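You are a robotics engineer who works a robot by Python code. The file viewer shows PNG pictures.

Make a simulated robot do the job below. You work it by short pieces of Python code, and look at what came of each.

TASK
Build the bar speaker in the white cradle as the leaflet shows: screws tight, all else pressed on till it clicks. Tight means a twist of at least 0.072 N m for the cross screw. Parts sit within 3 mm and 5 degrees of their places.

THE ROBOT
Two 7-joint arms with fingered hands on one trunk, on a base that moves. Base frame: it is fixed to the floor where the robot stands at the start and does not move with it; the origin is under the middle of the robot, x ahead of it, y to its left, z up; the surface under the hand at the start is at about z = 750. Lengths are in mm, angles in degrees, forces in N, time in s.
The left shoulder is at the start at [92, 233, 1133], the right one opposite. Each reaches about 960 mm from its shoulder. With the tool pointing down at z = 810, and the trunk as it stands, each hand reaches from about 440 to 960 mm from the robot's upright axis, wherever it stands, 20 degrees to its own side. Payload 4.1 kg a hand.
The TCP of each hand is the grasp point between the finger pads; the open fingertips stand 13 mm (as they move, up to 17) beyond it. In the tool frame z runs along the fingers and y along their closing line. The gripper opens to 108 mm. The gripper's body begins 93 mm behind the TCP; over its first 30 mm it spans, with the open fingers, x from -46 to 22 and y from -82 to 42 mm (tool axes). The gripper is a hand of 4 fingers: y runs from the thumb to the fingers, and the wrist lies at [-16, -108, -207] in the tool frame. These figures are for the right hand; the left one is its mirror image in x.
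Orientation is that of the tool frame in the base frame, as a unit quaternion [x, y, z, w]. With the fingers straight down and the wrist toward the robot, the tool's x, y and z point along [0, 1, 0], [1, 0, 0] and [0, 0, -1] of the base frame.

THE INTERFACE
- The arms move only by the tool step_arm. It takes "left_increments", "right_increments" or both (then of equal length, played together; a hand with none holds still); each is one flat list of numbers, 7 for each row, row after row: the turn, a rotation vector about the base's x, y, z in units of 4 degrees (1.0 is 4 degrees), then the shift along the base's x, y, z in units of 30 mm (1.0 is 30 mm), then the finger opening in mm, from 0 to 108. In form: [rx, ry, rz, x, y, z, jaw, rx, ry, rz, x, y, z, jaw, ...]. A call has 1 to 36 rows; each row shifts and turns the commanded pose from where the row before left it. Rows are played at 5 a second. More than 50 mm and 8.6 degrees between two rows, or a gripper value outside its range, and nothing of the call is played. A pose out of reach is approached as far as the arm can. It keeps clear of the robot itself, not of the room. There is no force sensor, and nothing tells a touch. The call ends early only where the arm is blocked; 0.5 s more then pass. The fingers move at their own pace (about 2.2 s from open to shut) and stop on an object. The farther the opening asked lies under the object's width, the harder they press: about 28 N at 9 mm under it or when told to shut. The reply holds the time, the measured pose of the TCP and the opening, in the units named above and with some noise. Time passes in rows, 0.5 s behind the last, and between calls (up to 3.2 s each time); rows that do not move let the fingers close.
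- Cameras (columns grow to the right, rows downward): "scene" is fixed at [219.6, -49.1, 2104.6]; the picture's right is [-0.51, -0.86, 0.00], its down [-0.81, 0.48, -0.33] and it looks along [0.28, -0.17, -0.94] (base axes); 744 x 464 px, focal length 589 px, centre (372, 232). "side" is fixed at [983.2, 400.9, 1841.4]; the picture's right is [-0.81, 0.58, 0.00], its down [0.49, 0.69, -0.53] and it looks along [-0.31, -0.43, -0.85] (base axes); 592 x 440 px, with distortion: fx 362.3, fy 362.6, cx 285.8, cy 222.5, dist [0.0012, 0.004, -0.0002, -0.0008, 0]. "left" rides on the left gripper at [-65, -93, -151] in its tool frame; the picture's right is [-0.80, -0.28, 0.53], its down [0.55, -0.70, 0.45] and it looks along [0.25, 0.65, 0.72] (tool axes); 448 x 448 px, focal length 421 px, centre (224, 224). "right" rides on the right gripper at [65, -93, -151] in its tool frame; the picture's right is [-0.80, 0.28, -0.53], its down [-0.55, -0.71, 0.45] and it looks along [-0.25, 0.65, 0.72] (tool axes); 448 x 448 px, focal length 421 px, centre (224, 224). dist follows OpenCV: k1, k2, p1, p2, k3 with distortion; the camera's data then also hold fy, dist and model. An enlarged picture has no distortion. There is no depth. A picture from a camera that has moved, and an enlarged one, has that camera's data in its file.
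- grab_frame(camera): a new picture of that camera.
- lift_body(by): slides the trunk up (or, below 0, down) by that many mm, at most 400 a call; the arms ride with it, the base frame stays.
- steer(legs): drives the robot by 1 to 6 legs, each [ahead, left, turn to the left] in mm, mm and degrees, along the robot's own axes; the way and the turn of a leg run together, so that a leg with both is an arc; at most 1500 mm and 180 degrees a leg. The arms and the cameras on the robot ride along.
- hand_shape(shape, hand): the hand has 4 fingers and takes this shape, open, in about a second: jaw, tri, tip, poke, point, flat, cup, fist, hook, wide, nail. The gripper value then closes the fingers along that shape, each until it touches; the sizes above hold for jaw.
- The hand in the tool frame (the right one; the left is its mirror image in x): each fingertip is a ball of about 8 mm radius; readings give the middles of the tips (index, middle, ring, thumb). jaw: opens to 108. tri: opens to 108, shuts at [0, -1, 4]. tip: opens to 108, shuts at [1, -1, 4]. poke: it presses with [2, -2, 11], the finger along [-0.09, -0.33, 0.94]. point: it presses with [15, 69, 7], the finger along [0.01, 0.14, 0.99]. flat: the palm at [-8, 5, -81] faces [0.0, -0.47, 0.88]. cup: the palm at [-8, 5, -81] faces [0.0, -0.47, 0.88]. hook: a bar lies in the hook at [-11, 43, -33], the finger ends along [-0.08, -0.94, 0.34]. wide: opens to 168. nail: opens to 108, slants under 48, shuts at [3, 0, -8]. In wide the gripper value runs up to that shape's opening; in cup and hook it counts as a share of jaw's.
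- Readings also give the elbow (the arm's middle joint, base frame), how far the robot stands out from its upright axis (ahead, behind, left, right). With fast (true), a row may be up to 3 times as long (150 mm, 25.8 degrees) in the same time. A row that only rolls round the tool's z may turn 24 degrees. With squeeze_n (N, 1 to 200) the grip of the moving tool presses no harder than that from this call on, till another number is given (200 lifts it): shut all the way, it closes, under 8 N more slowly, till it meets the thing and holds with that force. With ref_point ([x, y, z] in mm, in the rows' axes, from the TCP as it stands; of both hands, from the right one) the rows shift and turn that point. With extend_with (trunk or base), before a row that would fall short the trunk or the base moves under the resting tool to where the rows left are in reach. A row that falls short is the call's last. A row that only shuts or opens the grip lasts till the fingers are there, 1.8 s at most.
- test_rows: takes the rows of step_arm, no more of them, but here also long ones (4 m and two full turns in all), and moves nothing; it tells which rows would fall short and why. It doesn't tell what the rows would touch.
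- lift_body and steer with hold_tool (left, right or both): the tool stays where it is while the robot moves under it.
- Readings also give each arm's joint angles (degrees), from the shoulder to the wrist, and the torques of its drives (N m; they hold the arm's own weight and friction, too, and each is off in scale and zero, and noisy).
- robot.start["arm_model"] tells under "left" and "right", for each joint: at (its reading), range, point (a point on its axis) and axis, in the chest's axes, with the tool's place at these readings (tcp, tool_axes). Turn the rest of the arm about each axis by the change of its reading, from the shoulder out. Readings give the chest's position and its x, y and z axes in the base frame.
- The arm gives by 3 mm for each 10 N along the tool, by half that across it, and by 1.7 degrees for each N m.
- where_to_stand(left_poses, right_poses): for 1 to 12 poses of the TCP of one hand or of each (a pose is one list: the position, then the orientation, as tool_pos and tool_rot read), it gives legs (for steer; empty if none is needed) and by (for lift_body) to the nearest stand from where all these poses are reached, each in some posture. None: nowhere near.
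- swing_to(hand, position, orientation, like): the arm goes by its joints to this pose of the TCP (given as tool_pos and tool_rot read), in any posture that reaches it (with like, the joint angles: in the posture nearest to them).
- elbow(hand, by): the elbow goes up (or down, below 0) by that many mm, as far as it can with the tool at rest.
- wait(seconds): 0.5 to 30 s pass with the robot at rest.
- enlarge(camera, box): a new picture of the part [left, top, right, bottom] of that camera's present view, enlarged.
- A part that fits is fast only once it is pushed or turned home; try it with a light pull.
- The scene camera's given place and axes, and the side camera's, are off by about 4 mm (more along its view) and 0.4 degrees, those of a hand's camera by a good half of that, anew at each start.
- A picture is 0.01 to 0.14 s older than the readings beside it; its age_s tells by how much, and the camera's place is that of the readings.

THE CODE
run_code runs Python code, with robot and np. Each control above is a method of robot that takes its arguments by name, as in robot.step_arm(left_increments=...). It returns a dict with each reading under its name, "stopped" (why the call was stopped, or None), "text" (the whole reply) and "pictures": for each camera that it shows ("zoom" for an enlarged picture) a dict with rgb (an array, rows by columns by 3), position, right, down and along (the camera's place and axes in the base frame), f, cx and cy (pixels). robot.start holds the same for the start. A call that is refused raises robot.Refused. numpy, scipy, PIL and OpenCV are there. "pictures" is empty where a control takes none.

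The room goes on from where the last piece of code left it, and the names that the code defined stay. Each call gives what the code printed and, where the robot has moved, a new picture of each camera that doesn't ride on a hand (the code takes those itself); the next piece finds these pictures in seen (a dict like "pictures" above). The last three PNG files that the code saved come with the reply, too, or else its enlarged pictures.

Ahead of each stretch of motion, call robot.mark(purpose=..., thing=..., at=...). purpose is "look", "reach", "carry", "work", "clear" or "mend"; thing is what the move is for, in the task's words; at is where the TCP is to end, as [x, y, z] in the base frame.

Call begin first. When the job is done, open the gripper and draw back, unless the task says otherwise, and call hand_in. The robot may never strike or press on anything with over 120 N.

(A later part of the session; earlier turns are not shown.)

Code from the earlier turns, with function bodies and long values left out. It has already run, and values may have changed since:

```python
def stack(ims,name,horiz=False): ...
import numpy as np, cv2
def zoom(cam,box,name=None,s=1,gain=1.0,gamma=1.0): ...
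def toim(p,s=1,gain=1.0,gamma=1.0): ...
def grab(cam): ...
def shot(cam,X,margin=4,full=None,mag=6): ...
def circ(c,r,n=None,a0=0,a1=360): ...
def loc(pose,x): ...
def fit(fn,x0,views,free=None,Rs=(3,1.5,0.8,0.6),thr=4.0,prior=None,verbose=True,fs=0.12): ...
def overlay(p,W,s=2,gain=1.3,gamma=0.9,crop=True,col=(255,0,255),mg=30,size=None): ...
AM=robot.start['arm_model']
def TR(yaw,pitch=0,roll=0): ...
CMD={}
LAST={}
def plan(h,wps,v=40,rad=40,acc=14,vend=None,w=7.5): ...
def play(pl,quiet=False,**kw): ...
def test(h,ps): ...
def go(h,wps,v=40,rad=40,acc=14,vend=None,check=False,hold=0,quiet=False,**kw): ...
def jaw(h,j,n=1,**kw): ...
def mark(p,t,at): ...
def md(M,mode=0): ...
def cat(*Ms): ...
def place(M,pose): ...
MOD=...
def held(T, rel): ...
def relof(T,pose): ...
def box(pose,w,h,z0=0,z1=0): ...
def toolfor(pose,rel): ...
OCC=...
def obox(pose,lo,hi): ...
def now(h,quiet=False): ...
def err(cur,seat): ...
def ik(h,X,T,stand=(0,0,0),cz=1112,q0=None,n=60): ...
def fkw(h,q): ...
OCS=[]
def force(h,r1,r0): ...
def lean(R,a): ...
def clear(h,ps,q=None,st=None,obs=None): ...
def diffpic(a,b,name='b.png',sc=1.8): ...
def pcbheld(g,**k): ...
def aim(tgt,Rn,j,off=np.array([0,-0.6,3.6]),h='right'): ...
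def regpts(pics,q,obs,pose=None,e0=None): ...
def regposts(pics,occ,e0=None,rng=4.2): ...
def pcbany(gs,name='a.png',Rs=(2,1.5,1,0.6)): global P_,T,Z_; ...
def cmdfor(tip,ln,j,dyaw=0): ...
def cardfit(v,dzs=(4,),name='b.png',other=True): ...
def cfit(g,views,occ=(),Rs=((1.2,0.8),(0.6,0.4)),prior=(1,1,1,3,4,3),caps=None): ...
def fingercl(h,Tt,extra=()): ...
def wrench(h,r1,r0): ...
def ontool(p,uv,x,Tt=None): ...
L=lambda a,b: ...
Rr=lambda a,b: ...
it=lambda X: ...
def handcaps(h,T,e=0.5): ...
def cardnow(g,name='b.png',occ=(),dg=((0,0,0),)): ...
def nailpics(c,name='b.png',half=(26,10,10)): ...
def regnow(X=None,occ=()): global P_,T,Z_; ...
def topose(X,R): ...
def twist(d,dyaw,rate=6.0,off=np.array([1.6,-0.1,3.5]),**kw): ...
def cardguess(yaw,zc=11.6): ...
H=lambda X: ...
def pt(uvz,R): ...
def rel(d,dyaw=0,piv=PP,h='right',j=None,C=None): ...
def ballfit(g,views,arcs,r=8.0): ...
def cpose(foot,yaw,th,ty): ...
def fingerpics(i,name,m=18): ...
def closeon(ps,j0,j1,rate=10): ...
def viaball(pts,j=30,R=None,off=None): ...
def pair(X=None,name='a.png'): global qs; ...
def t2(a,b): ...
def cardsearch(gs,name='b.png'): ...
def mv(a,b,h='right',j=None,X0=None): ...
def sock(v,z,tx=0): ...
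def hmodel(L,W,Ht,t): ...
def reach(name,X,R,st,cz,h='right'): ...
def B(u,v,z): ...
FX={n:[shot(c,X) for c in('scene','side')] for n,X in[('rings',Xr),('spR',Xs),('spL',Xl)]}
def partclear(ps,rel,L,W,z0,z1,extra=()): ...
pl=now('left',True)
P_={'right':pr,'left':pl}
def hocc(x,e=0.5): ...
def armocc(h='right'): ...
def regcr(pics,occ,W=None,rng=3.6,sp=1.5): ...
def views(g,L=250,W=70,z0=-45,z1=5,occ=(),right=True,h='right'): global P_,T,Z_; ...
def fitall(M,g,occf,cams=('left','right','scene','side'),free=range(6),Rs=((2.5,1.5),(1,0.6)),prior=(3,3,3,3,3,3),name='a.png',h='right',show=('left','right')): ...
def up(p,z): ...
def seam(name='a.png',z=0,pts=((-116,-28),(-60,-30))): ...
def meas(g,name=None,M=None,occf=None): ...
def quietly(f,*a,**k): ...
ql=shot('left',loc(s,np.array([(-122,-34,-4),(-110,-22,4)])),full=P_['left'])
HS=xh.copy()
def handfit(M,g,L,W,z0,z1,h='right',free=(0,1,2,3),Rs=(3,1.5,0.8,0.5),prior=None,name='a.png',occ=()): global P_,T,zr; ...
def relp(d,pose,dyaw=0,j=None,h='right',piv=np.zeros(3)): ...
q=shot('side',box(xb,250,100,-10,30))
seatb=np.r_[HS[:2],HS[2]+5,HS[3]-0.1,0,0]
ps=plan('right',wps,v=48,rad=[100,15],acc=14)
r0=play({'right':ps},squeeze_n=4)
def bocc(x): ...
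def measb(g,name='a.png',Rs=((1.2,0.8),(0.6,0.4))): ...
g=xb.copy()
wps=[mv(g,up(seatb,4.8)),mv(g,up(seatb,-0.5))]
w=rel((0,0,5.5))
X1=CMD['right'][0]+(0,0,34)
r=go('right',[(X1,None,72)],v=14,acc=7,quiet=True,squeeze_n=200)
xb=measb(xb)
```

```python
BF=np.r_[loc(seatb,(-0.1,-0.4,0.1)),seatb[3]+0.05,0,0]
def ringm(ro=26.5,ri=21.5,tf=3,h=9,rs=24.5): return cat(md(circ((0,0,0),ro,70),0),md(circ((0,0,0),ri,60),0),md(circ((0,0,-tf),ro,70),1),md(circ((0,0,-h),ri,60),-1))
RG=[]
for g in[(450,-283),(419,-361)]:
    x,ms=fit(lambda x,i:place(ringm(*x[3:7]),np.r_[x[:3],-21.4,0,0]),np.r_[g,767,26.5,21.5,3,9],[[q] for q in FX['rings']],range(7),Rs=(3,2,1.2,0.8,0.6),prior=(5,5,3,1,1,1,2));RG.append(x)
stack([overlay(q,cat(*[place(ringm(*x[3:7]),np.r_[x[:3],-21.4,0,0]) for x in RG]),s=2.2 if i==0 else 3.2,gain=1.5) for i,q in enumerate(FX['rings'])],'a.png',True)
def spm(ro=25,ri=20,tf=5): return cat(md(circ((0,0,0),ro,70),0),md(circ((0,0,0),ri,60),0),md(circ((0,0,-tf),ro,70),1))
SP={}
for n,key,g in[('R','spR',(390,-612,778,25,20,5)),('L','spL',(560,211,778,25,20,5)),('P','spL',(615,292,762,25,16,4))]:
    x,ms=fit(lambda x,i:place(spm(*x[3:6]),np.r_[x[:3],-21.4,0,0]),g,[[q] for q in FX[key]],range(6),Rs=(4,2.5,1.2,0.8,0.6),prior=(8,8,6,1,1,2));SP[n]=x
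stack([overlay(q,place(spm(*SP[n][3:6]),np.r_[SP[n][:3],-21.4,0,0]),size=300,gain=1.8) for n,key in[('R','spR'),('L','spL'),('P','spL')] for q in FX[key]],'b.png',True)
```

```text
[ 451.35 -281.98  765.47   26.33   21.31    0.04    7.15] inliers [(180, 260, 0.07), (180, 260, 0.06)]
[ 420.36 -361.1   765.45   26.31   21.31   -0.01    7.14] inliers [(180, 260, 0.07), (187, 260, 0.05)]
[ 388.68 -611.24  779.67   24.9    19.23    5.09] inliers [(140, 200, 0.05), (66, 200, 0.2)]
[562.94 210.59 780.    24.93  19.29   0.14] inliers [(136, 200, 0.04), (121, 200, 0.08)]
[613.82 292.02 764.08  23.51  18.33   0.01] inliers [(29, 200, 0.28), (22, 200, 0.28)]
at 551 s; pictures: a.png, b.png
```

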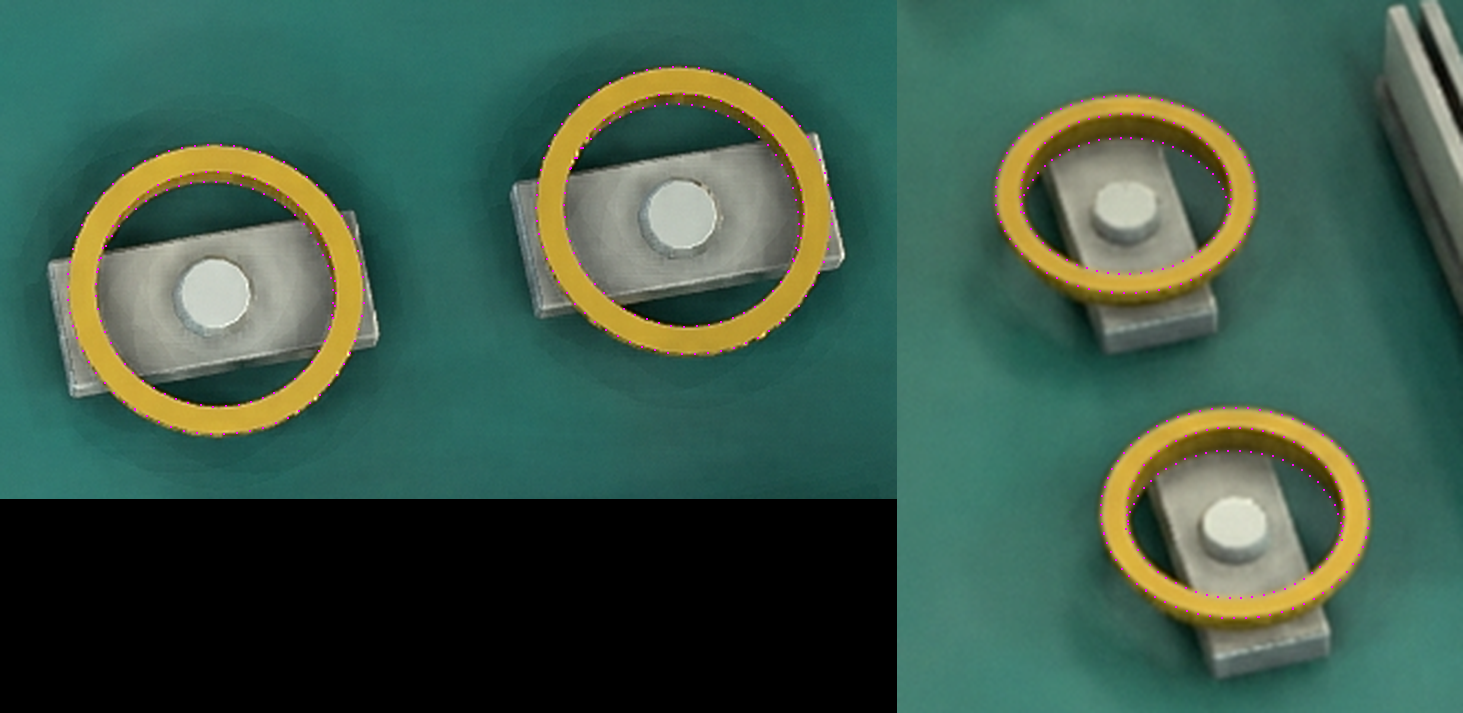

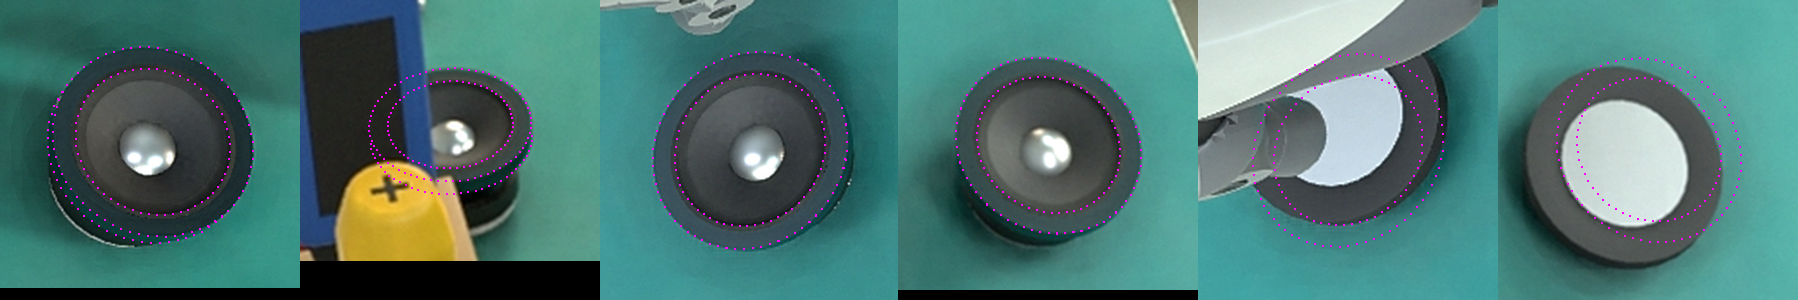

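```python
MR=cat(md(circ((0,0,0),26.3,70),0),md(circ((0,0,0),21.3,60),0),md(circ((0,0,-7.15),21.3,60),-1))
rg=[np.r_[x[:3],-21.4,0,0] for x in RG]
Rr=TR(-21.4,-1);PT=np.array([-1.5,-0.5,3.6])
def grippose(g,dz,R=None): R=Rr if R is None else R;return np.asarray(g[:3])+np.array([0,0,dz])-R@PT,R
Xh,_=grippose(rg[0],15);Xh=Xh-np.array([1,0,1.5])
wps=[(B(40,520,858),Rr,68),(Xh+B(-8,0,40),Rr,66),(Xh,Rr,66)];ps=plan('right',wps,v=36,rad=[50,25],acc=11);print(len(ps));assert test('right',ps).startswith('every');clear('right',ps)
mark('reach','yellow ring',grippose(rg[0],-2)[0]);r0=play({'right':ps})
x=handfit(MR,rg[0],60,60,-10,5,free=(0,1,2),Rs=(3,1.5,0.8,0.5))
q=shot('right',box(x,60,60,-16,2),full=P_['right']);pl=now('left',True);ql=shot('left',box(x,60,60,-16,2),full=pl);stack([toim(q,1.8,1.3),toim(ql,1.8,1.3)],'b.png',True)
```

```text
10
Traceback (most recent call last):
  File "code343", line 6, in <module>
    wps=[(B(40,520,858),Rr,68),(Xh+B(-8,0,40),Rr,66),(Xh,Rr,66)];ps=plan('right',wps,v=36,rad=[50,25],acc=11);print(len(ps));assert test('right',ps).startswith('every');clear('right',ps)
                                                                                                                                                                         ~~~~~^^^^^^^^^^^^
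  File "code193", line 14, in clear
    q,e,mg,el=ik(h,p[0],p[1],st,cz,q0=q,n=12);cs=armcaps(h,q)
              ~~^^^^^^^^^^^^^^^^^^^^^^^^^^^^^
  File "code72", line 15, in ik
    x,t,pts,axs=fk(h,q);D=Tc@t.T;w=cv2.Rodrigues(D)[0].ravel();e=np.r_[Xc-x,200*w]
                ~~^^^^^
  File "code72", line 8, in fk
    a=AX[h][i];p=PT[h][i];pts[i]=R@p+t;axs[i]=R@a;Q=rodr(a,np.radians(q[i]-m['at'][i]));t=R@(p-Q@p)+t;R=R@Q
                 ~~^^^
IndexError: only integers, slices (`:`), ellipsis (`...`), numpy.newaxis (`None`) and integer or boolean arrays are valid indices
at 551 s; pictures: scene, side
```

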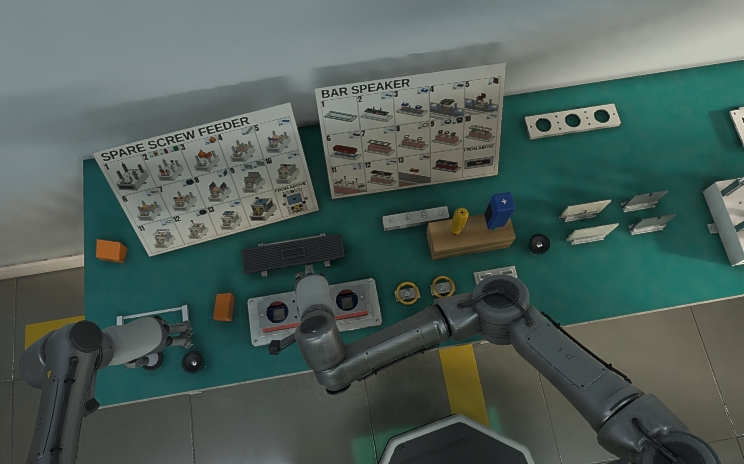

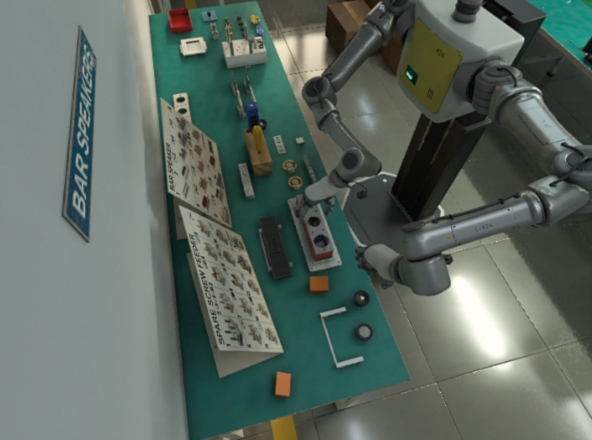

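```python
PT={h:np.array(AM[h]['point'],float) for h in AM}
import inspect
print(now('right',True))
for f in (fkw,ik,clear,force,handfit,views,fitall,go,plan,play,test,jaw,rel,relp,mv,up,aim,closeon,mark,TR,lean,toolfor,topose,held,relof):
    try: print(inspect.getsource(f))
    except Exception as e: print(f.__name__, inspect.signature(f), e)
```

```text
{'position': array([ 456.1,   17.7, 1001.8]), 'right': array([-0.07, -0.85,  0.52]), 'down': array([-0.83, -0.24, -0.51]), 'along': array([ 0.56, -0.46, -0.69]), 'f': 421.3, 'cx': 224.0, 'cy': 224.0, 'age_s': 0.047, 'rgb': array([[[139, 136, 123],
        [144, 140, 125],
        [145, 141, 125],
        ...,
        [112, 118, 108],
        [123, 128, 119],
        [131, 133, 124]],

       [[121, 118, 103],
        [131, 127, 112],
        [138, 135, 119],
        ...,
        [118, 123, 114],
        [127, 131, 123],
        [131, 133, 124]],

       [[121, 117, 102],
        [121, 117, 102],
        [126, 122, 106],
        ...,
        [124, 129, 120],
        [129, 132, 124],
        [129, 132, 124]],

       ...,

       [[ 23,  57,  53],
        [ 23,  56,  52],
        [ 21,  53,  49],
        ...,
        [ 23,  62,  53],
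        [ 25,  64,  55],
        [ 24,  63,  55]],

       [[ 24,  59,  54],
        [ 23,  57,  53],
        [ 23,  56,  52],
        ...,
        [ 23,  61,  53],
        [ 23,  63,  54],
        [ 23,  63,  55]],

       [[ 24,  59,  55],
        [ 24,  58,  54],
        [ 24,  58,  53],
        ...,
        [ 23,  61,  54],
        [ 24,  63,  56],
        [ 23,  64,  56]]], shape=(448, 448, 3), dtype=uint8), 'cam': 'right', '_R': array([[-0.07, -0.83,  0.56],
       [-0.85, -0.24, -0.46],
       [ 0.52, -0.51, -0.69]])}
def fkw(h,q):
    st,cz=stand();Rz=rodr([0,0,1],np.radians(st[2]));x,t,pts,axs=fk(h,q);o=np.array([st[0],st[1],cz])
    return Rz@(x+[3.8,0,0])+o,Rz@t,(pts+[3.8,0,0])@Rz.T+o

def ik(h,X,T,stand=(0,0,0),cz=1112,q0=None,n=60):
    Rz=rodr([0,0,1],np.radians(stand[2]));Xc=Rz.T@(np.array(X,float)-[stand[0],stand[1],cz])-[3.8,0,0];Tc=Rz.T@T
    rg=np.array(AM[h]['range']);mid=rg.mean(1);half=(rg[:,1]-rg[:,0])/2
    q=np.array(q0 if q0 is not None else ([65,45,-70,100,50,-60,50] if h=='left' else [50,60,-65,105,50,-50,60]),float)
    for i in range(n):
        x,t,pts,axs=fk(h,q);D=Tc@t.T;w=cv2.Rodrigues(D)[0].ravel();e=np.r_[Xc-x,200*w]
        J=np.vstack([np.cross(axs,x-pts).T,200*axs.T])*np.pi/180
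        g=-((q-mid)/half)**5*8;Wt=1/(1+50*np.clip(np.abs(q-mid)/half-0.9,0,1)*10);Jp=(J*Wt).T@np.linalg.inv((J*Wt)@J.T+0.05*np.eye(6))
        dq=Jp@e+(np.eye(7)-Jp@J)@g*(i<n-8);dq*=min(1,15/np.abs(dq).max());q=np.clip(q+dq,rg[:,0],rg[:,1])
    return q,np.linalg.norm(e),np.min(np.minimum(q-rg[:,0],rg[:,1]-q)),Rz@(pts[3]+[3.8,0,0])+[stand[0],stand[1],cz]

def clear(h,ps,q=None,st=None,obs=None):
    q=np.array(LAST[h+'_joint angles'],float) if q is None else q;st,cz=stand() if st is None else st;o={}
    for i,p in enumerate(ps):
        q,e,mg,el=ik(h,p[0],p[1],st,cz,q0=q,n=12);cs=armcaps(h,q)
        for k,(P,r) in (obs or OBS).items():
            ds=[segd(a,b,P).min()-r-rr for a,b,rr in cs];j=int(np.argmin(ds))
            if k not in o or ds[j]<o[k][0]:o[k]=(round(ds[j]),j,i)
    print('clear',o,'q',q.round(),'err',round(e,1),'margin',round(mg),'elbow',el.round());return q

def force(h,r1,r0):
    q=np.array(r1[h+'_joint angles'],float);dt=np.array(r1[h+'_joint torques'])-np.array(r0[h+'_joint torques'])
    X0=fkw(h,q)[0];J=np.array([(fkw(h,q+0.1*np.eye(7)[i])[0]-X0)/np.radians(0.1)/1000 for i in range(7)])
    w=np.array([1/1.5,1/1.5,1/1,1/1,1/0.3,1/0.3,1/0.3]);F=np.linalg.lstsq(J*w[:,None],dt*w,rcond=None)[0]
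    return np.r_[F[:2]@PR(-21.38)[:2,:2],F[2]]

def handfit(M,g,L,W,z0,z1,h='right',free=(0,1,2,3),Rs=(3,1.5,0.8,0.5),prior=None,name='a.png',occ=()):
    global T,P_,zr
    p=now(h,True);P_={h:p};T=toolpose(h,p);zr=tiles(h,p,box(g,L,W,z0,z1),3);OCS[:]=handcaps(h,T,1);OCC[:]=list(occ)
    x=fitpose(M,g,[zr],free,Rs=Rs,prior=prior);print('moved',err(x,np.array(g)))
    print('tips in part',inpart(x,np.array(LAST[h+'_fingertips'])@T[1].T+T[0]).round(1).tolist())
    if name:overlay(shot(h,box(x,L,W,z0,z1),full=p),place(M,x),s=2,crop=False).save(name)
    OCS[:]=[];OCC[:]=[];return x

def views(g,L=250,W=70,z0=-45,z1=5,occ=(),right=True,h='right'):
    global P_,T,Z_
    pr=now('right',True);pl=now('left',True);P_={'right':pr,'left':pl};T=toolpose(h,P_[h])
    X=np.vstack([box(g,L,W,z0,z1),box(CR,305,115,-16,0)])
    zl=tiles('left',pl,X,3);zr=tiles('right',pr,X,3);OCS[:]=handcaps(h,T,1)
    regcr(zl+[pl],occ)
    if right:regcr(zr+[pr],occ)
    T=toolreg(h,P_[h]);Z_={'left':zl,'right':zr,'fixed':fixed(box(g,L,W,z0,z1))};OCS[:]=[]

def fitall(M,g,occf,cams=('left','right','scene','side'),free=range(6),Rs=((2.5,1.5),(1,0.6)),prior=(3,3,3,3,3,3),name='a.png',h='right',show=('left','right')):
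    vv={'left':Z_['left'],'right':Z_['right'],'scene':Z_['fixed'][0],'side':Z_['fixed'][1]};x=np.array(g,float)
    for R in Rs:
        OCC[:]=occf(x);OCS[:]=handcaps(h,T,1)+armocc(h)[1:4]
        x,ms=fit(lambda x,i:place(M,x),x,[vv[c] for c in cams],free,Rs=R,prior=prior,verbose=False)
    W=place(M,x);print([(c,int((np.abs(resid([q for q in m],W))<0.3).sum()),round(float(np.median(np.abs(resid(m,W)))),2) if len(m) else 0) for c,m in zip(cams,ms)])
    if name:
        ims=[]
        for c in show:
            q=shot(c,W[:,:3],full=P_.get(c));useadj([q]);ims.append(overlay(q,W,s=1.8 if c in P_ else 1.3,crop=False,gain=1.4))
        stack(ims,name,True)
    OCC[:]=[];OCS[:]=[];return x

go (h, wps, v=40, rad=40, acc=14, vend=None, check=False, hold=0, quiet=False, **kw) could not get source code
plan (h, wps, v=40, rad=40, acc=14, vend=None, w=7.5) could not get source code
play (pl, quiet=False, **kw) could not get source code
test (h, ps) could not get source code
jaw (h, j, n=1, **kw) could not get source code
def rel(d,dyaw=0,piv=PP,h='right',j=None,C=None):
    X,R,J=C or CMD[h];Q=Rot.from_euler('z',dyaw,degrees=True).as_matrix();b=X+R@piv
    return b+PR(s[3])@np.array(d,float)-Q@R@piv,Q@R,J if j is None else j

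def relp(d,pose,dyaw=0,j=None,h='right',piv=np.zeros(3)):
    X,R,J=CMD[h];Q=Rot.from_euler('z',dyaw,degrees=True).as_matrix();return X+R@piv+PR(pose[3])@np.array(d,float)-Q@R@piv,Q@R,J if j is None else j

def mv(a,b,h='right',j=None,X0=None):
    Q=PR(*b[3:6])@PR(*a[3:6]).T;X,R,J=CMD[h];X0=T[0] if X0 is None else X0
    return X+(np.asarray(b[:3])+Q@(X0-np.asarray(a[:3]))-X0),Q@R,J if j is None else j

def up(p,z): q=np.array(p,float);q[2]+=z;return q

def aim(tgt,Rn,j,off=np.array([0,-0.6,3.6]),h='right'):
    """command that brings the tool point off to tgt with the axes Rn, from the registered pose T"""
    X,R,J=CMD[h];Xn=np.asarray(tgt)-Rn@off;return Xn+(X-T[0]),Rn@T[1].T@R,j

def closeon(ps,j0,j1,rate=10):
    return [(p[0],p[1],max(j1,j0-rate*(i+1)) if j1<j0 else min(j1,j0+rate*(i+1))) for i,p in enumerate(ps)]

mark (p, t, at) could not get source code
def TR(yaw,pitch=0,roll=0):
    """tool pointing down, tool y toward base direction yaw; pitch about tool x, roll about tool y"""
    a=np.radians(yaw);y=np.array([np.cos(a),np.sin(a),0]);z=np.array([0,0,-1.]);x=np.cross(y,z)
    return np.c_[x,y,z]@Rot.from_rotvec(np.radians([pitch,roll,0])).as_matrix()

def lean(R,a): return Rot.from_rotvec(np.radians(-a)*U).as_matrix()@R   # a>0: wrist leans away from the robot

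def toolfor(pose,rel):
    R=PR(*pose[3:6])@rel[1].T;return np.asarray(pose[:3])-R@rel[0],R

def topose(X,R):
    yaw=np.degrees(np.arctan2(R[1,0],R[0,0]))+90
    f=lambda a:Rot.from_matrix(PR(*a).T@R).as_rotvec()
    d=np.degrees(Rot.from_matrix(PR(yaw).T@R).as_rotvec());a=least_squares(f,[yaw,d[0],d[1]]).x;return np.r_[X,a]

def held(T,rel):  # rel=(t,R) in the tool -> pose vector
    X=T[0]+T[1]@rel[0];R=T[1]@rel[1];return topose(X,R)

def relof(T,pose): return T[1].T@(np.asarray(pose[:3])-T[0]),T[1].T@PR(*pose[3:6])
at 551 s; pictures: none, as the robot has not moved
```

```python
q=np.array(LAST['right_joint angles'],float);print(fkw('right',q)[0],CMD['right'][0],LAST['right_fingertips'])
print({k:(v if not isinstance(v,dict) else '...') for k,v in LAST.items() if k not in('text','pictures')})
import subprocess
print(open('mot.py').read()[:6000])
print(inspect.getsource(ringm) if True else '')
print(MR.shape,rg,Rr)
print(subprocess.run('ls -t | head -50',shell=True,capture_output=True,text=True).stdout)
```

```text
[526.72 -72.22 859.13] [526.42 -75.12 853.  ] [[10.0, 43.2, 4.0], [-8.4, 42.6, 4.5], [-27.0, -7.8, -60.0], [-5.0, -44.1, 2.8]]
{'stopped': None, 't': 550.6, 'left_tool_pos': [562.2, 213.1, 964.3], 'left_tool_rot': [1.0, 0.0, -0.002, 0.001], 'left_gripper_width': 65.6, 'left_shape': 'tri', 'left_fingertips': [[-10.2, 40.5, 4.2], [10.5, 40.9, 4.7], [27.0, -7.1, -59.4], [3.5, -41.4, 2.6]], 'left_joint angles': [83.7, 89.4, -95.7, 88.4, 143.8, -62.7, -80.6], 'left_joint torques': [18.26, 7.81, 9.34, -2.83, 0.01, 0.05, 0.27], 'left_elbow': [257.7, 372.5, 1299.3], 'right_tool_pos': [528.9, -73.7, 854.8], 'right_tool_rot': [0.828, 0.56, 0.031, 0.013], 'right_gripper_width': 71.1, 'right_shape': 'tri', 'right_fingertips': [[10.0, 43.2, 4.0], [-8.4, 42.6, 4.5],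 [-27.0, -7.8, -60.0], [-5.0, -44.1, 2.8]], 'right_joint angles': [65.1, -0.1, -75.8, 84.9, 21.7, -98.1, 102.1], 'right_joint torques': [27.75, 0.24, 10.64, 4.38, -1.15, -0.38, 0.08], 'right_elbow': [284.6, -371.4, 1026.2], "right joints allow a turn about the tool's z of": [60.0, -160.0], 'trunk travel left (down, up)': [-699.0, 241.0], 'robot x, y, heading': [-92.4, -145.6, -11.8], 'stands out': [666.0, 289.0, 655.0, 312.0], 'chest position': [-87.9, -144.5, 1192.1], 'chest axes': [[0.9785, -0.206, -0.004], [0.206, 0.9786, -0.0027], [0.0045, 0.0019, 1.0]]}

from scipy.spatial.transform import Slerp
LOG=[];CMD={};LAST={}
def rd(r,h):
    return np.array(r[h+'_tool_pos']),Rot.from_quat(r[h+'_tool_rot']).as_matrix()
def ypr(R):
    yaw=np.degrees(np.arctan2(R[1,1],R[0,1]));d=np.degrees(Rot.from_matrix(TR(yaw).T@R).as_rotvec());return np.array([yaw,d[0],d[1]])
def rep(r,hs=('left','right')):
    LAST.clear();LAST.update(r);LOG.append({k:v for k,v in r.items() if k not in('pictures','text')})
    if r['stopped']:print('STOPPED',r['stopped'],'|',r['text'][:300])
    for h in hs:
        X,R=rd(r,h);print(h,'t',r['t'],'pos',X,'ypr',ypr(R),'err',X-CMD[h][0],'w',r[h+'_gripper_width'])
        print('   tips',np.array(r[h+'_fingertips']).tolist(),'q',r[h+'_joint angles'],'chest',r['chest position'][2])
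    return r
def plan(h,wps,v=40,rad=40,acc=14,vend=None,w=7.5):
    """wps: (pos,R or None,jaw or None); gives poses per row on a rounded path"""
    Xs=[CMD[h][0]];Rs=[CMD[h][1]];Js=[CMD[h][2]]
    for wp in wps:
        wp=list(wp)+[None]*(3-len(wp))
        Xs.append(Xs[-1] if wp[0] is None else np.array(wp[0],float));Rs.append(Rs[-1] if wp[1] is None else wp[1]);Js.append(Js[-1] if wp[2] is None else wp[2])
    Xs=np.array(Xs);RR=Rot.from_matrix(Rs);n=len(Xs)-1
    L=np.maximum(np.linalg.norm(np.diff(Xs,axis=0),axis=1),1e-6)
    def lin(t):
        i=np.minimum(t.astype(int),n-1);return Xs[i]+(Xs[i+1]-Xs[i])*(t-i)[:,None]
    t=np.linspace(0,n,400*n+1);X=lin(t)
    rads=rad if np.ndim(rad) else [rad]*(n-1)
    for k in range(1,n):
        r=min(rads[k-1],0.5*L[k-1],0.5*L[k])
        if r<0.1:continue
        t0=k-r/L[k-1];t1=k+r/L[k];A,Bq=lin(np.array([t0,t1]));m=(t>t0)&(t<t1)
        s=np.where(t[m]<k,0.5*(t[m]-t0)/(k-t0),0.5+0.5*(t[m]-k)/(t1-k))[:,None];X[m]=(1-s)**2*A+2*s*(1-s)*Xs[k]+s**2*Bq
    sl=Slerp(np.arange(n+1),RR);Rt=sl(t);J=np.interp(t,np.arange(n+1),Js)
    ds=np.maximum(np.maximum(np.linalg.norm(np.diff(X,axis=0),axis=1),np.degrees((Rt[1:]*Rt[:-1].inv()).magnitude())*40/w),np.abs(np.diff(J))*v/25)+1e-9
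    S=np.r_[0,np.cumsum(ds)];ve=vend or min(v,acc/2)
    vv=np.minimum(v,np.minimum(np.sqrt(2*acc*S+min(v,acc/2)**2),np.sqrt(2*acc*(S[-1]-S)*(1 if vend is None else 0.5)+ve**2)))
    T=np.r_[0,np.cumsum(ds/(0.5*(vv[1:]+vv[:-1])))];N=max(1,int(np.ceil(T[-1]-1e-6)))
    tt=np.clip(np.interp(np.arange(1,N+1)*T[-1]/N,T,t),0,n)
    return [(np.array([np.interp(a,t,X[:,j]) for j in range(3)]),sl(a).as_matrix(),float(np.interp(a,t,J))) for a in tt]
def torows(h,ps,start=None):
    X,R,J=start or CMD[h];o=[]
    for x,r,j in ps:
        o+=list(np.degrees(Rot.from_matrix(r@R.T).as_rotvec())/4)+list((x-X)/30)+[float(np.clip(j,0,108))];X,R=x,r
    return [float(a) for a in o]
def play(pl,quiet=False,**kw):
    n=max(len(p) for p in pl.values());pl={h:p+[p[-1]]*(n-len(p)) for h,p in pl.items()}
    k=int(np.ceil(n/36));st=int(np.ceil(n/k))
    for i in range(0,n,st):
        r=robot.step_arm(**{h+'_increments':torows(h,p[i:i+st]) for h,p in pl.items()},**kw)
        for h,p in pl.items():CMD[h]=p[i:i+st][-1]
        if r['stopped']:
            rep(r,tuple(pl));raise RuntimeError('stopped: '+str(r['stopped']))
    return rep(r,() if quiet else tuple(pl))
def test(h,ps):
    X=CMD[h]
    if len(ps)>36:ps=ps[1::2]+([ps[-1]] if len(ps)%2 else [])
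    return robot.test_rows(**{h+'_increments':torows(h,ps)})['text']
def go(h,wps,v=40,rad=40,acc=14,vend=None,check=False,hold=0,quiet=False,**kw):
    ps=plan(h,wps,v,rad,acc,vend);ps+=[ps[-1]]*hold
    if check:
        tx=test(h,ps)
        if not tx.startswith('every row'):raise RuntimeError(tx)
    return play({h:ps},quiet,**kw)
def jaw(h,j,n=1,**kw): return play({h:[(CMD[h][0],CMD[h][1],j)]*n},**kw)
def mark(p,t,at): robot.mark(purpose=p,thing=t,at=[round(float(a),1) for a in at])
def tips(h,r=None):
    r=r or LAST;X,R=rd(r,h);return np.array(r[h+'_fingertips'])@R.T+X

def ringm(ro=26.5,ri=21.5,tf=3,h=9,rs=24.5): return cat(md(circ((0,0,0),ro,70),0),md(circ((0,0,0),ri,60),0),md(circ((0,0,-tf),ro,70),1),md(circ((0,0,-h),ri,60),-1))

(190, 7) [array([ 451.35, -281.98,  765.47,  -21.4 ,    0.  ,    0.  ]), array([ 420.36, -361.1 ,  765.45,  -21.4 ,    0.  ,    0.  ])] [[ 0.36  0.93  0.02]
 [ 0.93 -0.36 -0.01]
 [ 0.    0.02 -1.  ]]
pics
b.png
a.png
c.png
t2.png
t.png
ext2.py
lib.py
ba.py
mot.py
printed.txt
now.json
at 551 s; pictures: none, as the robot has not moved
```

```python
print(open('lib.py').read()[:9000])
p=grab('scene');p2=grab('side')
from PIL import Image
stack([Image.fromarray(p['rgb']),Image.fromarray(p2['rgb'])],'a.png',True)
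```

```text
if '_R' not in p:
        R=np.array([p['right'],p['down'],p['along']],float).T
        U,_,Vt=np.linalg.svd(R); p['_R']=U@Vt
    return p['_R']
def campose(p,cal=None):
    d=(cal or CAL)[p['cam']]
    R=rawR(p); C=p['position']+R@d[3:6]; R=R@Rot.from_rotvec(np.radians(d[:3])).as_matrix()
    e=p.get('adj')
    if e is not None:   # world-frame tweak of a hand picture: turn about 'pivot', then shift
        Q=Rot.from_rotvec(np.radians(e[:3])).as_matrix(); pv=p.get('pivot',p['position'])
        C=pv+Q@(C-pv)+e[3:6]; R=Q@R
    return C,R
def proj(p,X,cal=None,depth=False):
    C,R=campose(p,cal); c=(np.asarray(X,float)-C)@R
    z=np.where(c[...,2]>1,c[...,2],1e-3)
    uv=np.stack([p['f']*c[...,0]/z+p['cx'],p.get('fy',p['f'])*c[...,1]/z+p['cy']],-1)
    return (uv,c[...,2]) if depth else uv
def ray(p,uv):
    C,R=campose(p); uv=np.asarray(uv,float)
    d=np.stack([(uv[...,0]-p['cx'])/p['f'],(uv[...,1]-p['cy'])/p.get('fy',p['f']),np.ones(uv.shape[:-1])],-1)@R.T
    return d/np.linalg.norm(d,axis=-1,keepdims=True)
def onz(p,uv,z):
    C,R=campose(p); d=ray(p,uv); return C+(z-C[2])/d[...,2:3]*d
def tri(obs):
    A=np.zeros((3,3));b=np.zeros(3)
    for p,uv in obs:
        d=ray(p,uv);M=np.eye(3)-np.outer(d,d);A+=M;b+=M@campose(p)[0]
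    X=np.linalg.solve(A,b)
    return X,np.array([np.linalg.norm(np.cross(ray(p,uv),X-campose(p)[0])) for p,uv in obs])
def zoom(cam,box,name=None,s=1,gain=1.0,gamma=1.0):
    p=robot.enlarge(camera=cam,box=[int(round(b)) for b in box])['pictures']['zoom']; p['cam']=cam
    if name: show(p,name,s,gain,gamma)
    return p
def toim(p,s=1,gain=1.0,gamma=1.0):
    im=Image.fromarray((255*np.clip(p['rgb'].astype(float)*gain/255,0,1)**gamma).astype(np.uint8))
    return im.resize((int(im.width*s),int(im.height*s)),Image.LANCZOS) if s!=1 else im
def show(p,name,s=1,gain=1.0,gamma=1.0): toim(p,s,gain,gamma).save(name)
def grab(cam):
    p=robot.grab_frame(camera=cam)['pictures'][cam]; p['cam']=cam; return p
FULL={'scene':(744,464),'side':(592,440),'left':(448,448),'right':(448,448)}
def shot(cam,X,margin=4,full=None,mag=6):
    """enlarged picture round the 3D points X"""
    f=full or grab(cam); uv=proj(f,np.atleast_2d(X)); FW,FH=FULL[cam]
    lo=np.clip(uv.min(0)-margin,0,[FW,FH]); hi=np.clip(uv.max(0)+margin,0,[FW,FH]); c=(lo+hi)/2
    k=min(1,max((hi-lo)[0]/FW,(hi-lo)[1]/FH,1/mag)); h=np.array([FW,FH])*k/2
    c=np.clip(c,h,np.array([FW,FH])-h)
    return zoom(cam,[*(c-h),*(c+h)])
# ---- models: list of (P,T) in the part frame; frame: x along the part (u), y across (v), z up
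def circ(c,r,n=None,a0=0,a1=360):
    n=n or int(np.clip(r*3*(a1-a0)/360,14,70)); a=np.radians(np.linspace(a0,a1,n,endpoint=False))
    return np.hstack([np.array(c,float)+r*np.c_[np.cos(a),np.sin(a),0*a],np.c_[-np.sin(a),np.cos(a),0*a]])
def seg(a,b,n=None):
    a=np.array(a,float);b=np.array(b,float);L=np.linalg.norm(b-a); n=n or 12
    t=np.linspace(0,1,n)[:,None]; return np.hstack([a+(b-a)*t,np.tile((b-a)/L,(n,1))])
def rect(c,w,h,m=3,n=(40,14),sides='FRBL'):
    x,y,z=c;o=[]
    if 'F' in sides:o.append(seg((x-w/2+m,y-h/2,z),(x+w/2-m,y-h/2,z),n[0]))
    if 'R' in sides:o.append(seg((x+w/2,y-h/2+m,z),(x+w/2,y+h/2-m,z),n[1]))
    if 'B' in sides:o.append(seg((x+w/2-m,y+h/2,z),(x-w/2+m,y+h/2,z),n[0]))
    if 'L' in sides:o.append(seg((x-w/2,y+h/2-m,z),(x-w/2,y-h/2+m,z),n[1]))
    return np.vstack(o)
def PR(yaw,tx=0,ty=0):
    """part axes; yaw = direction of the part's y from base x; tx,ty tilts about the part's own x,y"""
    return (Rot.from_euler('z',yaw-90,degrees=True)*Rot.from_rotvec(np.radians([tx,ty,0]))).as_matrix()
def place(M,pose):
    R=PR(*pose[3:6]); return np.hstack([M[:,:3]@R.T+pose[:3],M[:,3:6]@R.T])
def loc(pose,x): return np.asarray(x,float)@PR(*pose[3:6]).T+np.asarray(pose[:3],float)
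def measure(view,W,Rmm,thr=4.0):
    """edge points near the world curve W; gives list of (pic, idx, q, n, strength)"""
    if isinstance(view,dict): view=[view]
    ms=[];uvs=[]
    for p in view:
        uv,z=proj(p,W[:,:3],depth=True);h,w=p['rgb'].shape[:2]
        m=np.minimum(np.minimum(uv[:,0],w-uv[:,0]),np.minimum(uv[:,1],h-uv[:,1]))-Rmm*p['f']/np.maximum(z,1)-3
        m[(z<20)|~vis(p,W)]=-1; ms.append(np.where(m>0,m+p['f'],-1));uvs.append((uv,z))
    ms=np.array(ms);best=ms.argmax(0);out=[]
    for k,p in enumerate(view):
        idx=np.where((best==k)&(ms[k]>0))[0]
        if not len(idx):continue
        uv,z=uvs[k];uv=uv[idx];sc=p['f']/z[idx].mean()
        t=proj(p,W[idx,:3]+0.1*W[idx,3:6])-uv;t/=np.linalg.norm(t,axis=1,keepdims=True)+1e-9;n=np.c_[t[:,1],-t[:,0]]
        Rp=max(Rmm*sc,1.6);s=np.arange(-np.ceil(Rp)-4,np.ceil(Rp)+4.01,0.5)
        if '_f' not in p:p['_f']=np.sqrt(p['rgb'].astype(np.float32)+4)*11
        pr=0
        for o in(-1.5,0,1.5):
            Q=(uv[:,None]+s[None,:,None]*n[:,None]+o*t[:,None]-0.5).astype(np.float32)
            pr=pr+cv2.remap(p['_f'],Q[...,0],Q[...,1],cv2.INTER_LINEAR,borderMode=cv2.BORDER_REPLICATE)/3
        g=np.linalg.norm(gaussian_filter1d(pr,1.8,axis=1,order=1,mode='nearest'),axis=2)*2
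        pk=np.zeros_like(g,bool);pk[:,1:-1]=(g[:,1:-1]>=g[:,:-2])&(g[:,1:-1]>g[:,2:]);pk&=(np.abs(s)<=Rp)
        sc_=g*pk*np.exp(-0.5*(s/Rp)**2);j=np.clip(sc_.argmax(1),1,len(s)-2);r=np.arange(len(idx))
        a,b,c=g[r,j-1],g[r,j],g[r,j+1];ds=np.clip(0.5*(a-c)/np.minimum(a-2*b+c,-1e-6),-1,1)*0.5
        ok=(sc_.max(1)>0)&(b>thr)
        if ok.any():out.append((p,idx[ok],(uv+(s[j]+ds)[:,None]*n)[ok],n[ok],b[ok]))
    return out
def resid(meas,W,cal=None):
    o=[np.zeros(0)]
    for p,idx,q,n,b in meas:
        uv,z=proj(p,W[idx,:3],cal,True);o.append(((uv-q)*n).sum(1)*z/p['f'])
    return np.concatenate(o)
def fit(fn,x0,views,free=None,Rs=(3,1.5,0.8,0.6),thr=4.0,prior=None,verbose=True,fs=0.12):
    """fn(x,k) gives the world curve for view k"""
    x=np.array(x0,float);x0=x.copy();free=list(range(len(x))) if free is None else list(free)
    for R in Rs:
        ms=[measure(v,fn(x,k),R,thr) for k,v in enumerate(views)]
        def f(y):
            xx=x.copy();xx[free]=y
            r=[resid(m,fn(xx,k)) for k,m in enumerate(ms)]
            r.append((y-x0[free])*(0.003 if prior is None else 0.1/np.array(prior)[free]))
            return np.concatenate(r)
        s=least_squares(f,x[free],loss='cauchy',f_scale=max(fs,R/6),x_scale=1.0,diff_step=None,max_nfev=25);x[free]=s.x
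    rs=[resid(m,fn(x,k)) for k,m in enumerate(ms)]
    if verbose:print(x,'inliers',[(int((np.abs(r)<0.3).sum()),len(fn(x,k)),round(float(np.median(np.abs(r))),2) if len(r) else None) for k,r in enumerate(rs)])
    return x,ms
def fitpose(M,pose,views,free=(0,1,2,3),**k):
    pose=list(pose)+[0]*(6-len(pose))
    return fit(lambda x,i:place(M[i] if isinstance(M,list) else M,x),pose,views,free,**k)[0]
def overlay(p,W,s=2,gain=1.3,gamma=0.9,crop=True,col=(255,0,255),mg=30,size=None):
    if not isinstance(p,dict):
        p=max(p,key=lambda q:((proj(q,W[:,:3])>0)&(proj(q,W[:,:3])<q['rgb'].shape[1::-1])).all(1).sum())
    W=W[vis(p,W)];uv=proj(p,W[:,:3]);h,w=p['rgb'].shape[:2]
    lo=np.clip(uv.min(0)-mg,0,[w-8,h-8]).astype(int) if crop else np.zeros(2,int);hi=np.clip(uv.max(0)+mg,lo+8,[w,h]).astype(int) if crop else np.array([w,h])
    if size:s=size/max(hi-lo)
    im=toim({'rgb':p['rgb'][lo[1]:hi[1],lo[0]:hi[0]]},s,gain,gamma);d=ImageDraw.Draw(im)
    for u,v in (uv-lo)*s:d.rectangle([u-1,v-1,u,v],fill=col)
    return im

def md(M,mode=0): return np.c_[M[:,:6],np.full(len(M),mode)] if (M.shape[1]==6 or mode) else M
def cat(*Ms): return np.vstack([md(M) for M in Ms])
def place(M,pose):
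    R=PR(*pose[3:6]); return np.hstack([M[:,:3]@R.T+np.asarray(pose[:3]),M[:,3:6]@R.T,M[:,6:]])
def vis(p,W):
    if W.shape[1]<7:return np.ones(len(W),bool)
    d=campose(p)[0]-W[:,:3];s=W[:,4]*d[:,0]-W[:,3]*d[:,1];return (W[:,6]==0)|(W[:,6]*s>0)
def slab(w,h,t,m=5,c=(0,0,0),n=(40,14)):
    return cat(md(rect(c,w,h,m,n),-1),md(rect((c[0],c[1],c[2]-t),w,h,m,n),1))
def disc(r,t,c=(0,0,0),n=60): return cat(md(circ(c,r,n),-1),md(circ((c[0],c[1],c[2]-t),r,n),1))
at 551 s; pictures: a.png
```

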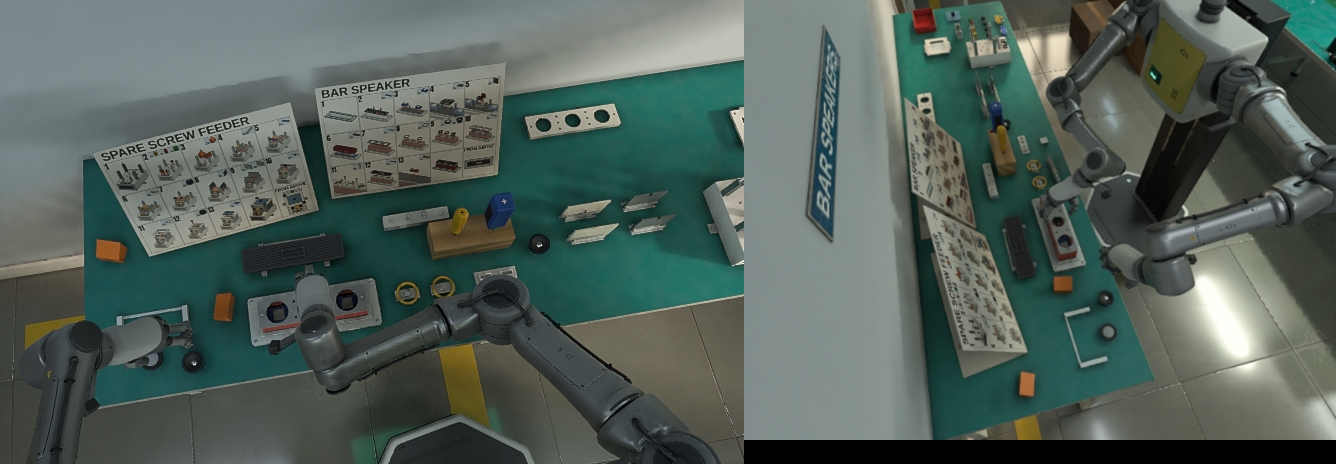

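```python
z1=zoom('scene',[385,105,509,182]);z2=zoom('scene',[320,130,444,207])
toim(z1,2,1.3).save('a.png');toim(z2,2,1.3).save('b.png')
z3=zoom('scene',[370,250,494,327]);toim(z3,2,1.3).save('c.png')
```

```text
at 551 s; pictures: a.png, b.png, c.png
```

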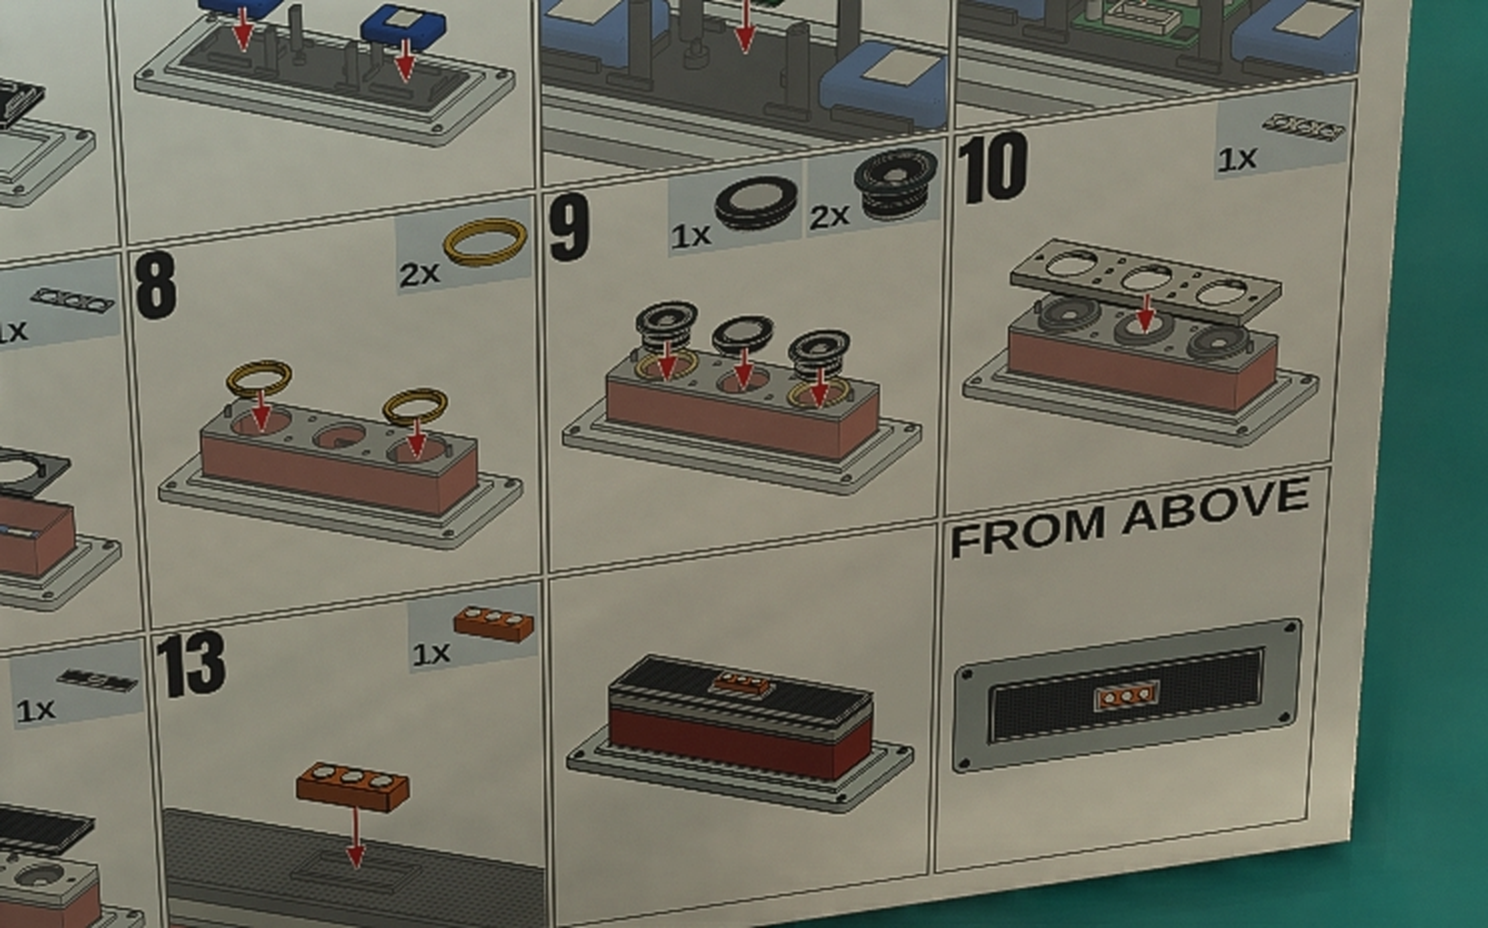

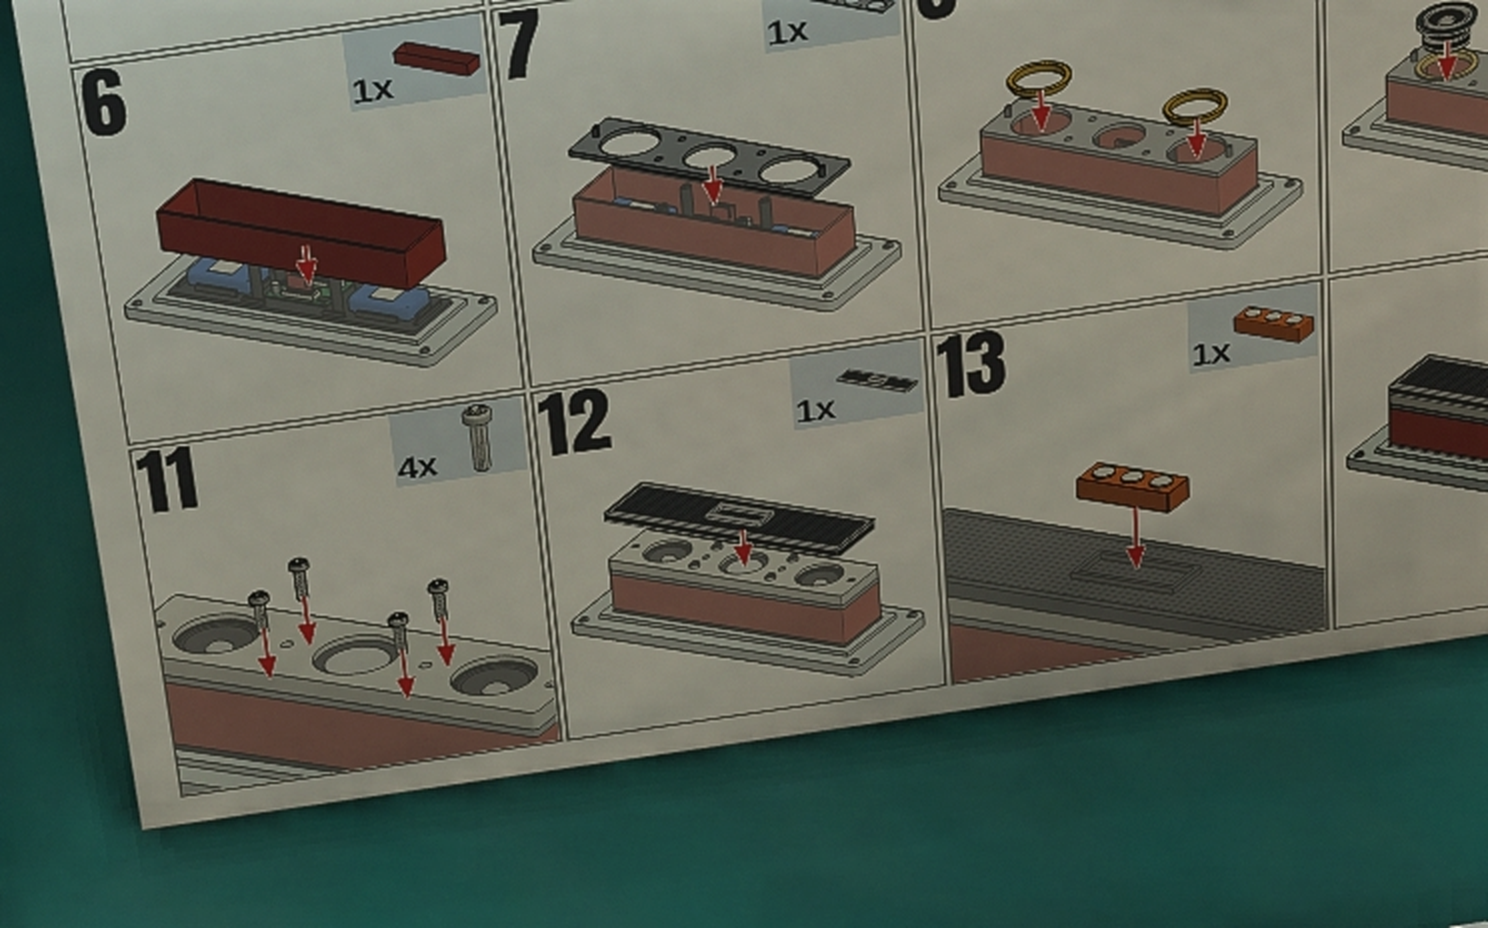

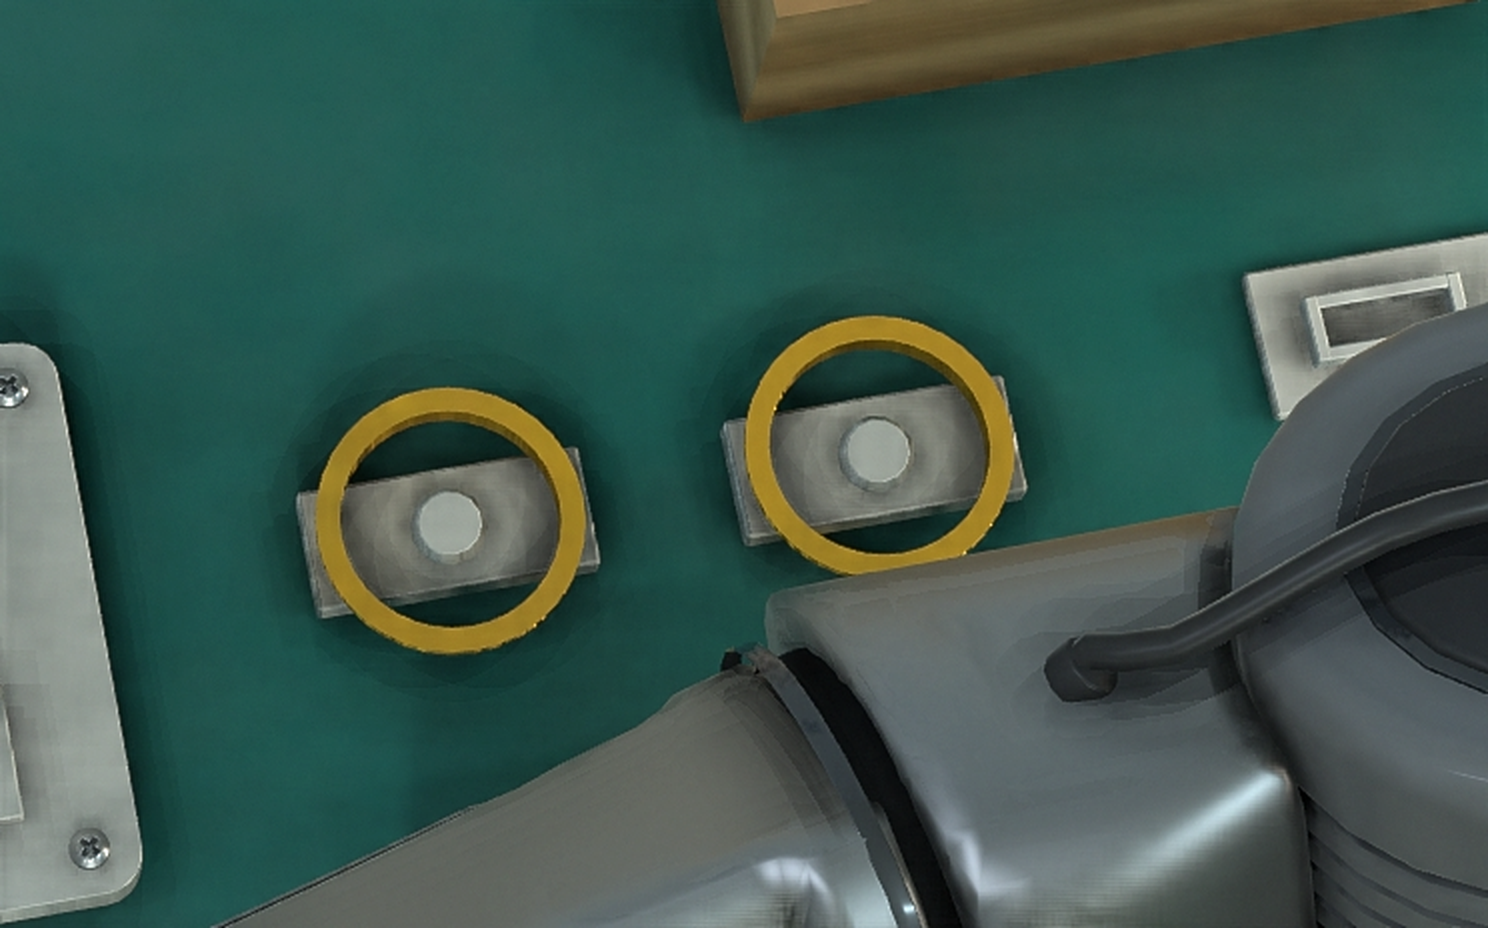

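```python
PC3=np.array([-1.5,-0.5,3.6])
def grippose(g,R,dz,pc=PC3): return np.array(g[:3])+[0,0,dz]-R@pc
Xh=grippose(rg[0],Rr,16)
ps=plan('right',[(B(40,520,858),Rr,68),(Xh+[0,0,35],Rr,66),(Xh,Rr,66)],v=40,rad=40)
tx=test('right',ps);print(tx,len(ps),Xh,B(0,0,0));clear('right',ps)
if tx.startswith('every row'):
    mark('reach','yellow ring',Xh);play({'right':ps})
    g=handfit(MR,rg[0],60,60,-10,5,free=(0,1,2))
```

```text
every row is in reach
right fingertips at the last pose, as now bent (base frame): [[498.0, -286.0, 783.0], [491.0, -304.0, 783.0], [435.0, -302.0, 846.0], [411.0, -269.0, 782.0]] 9 [ 452.3  -280.74  785.08] [0. 0. 0.]
clear {'yellow': (107, 5, 8), 'blue': (123, 0, 3), 'leaf1': (222, 5, 0), 'leaf2': (225, 5, 8)} q [ 56.  31. -86. 113.  19. -93. 107.] err 0.0 margin 22 elbow [ 230. -575. 1018.]
right t 552.9 pos [ 454.6 -281.   787.7] ypr [-21.35  -1.08   0.37] err [ 2.3  -0.26  2.62] w 67.1
   tips [[10.1, 41.4, 4.0], [-10.1, 39.7, 4.6], [-27.0, -7.9, -58.7], [-3.2, -41.7, 2.5]] q [51.6, 29.3, -80.7, 113.2, 16.3, -94.8, 102.6] chest 1191.9
[ 451.81 -282.27  766.03  -21.4     0.      0.  ] inliers [(115, 190, 0.09)]
moved [0.1  0.54 0.56 0.   0.   0.  ]
tips in part [[-12.8, 42.8, 18.4], [7.4, 41.1, 17.6], [24.8, -7.6, 79.9], [0.6, -40.3, 18.3]]
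at 553 s; pictures: scene, side, a.png
```

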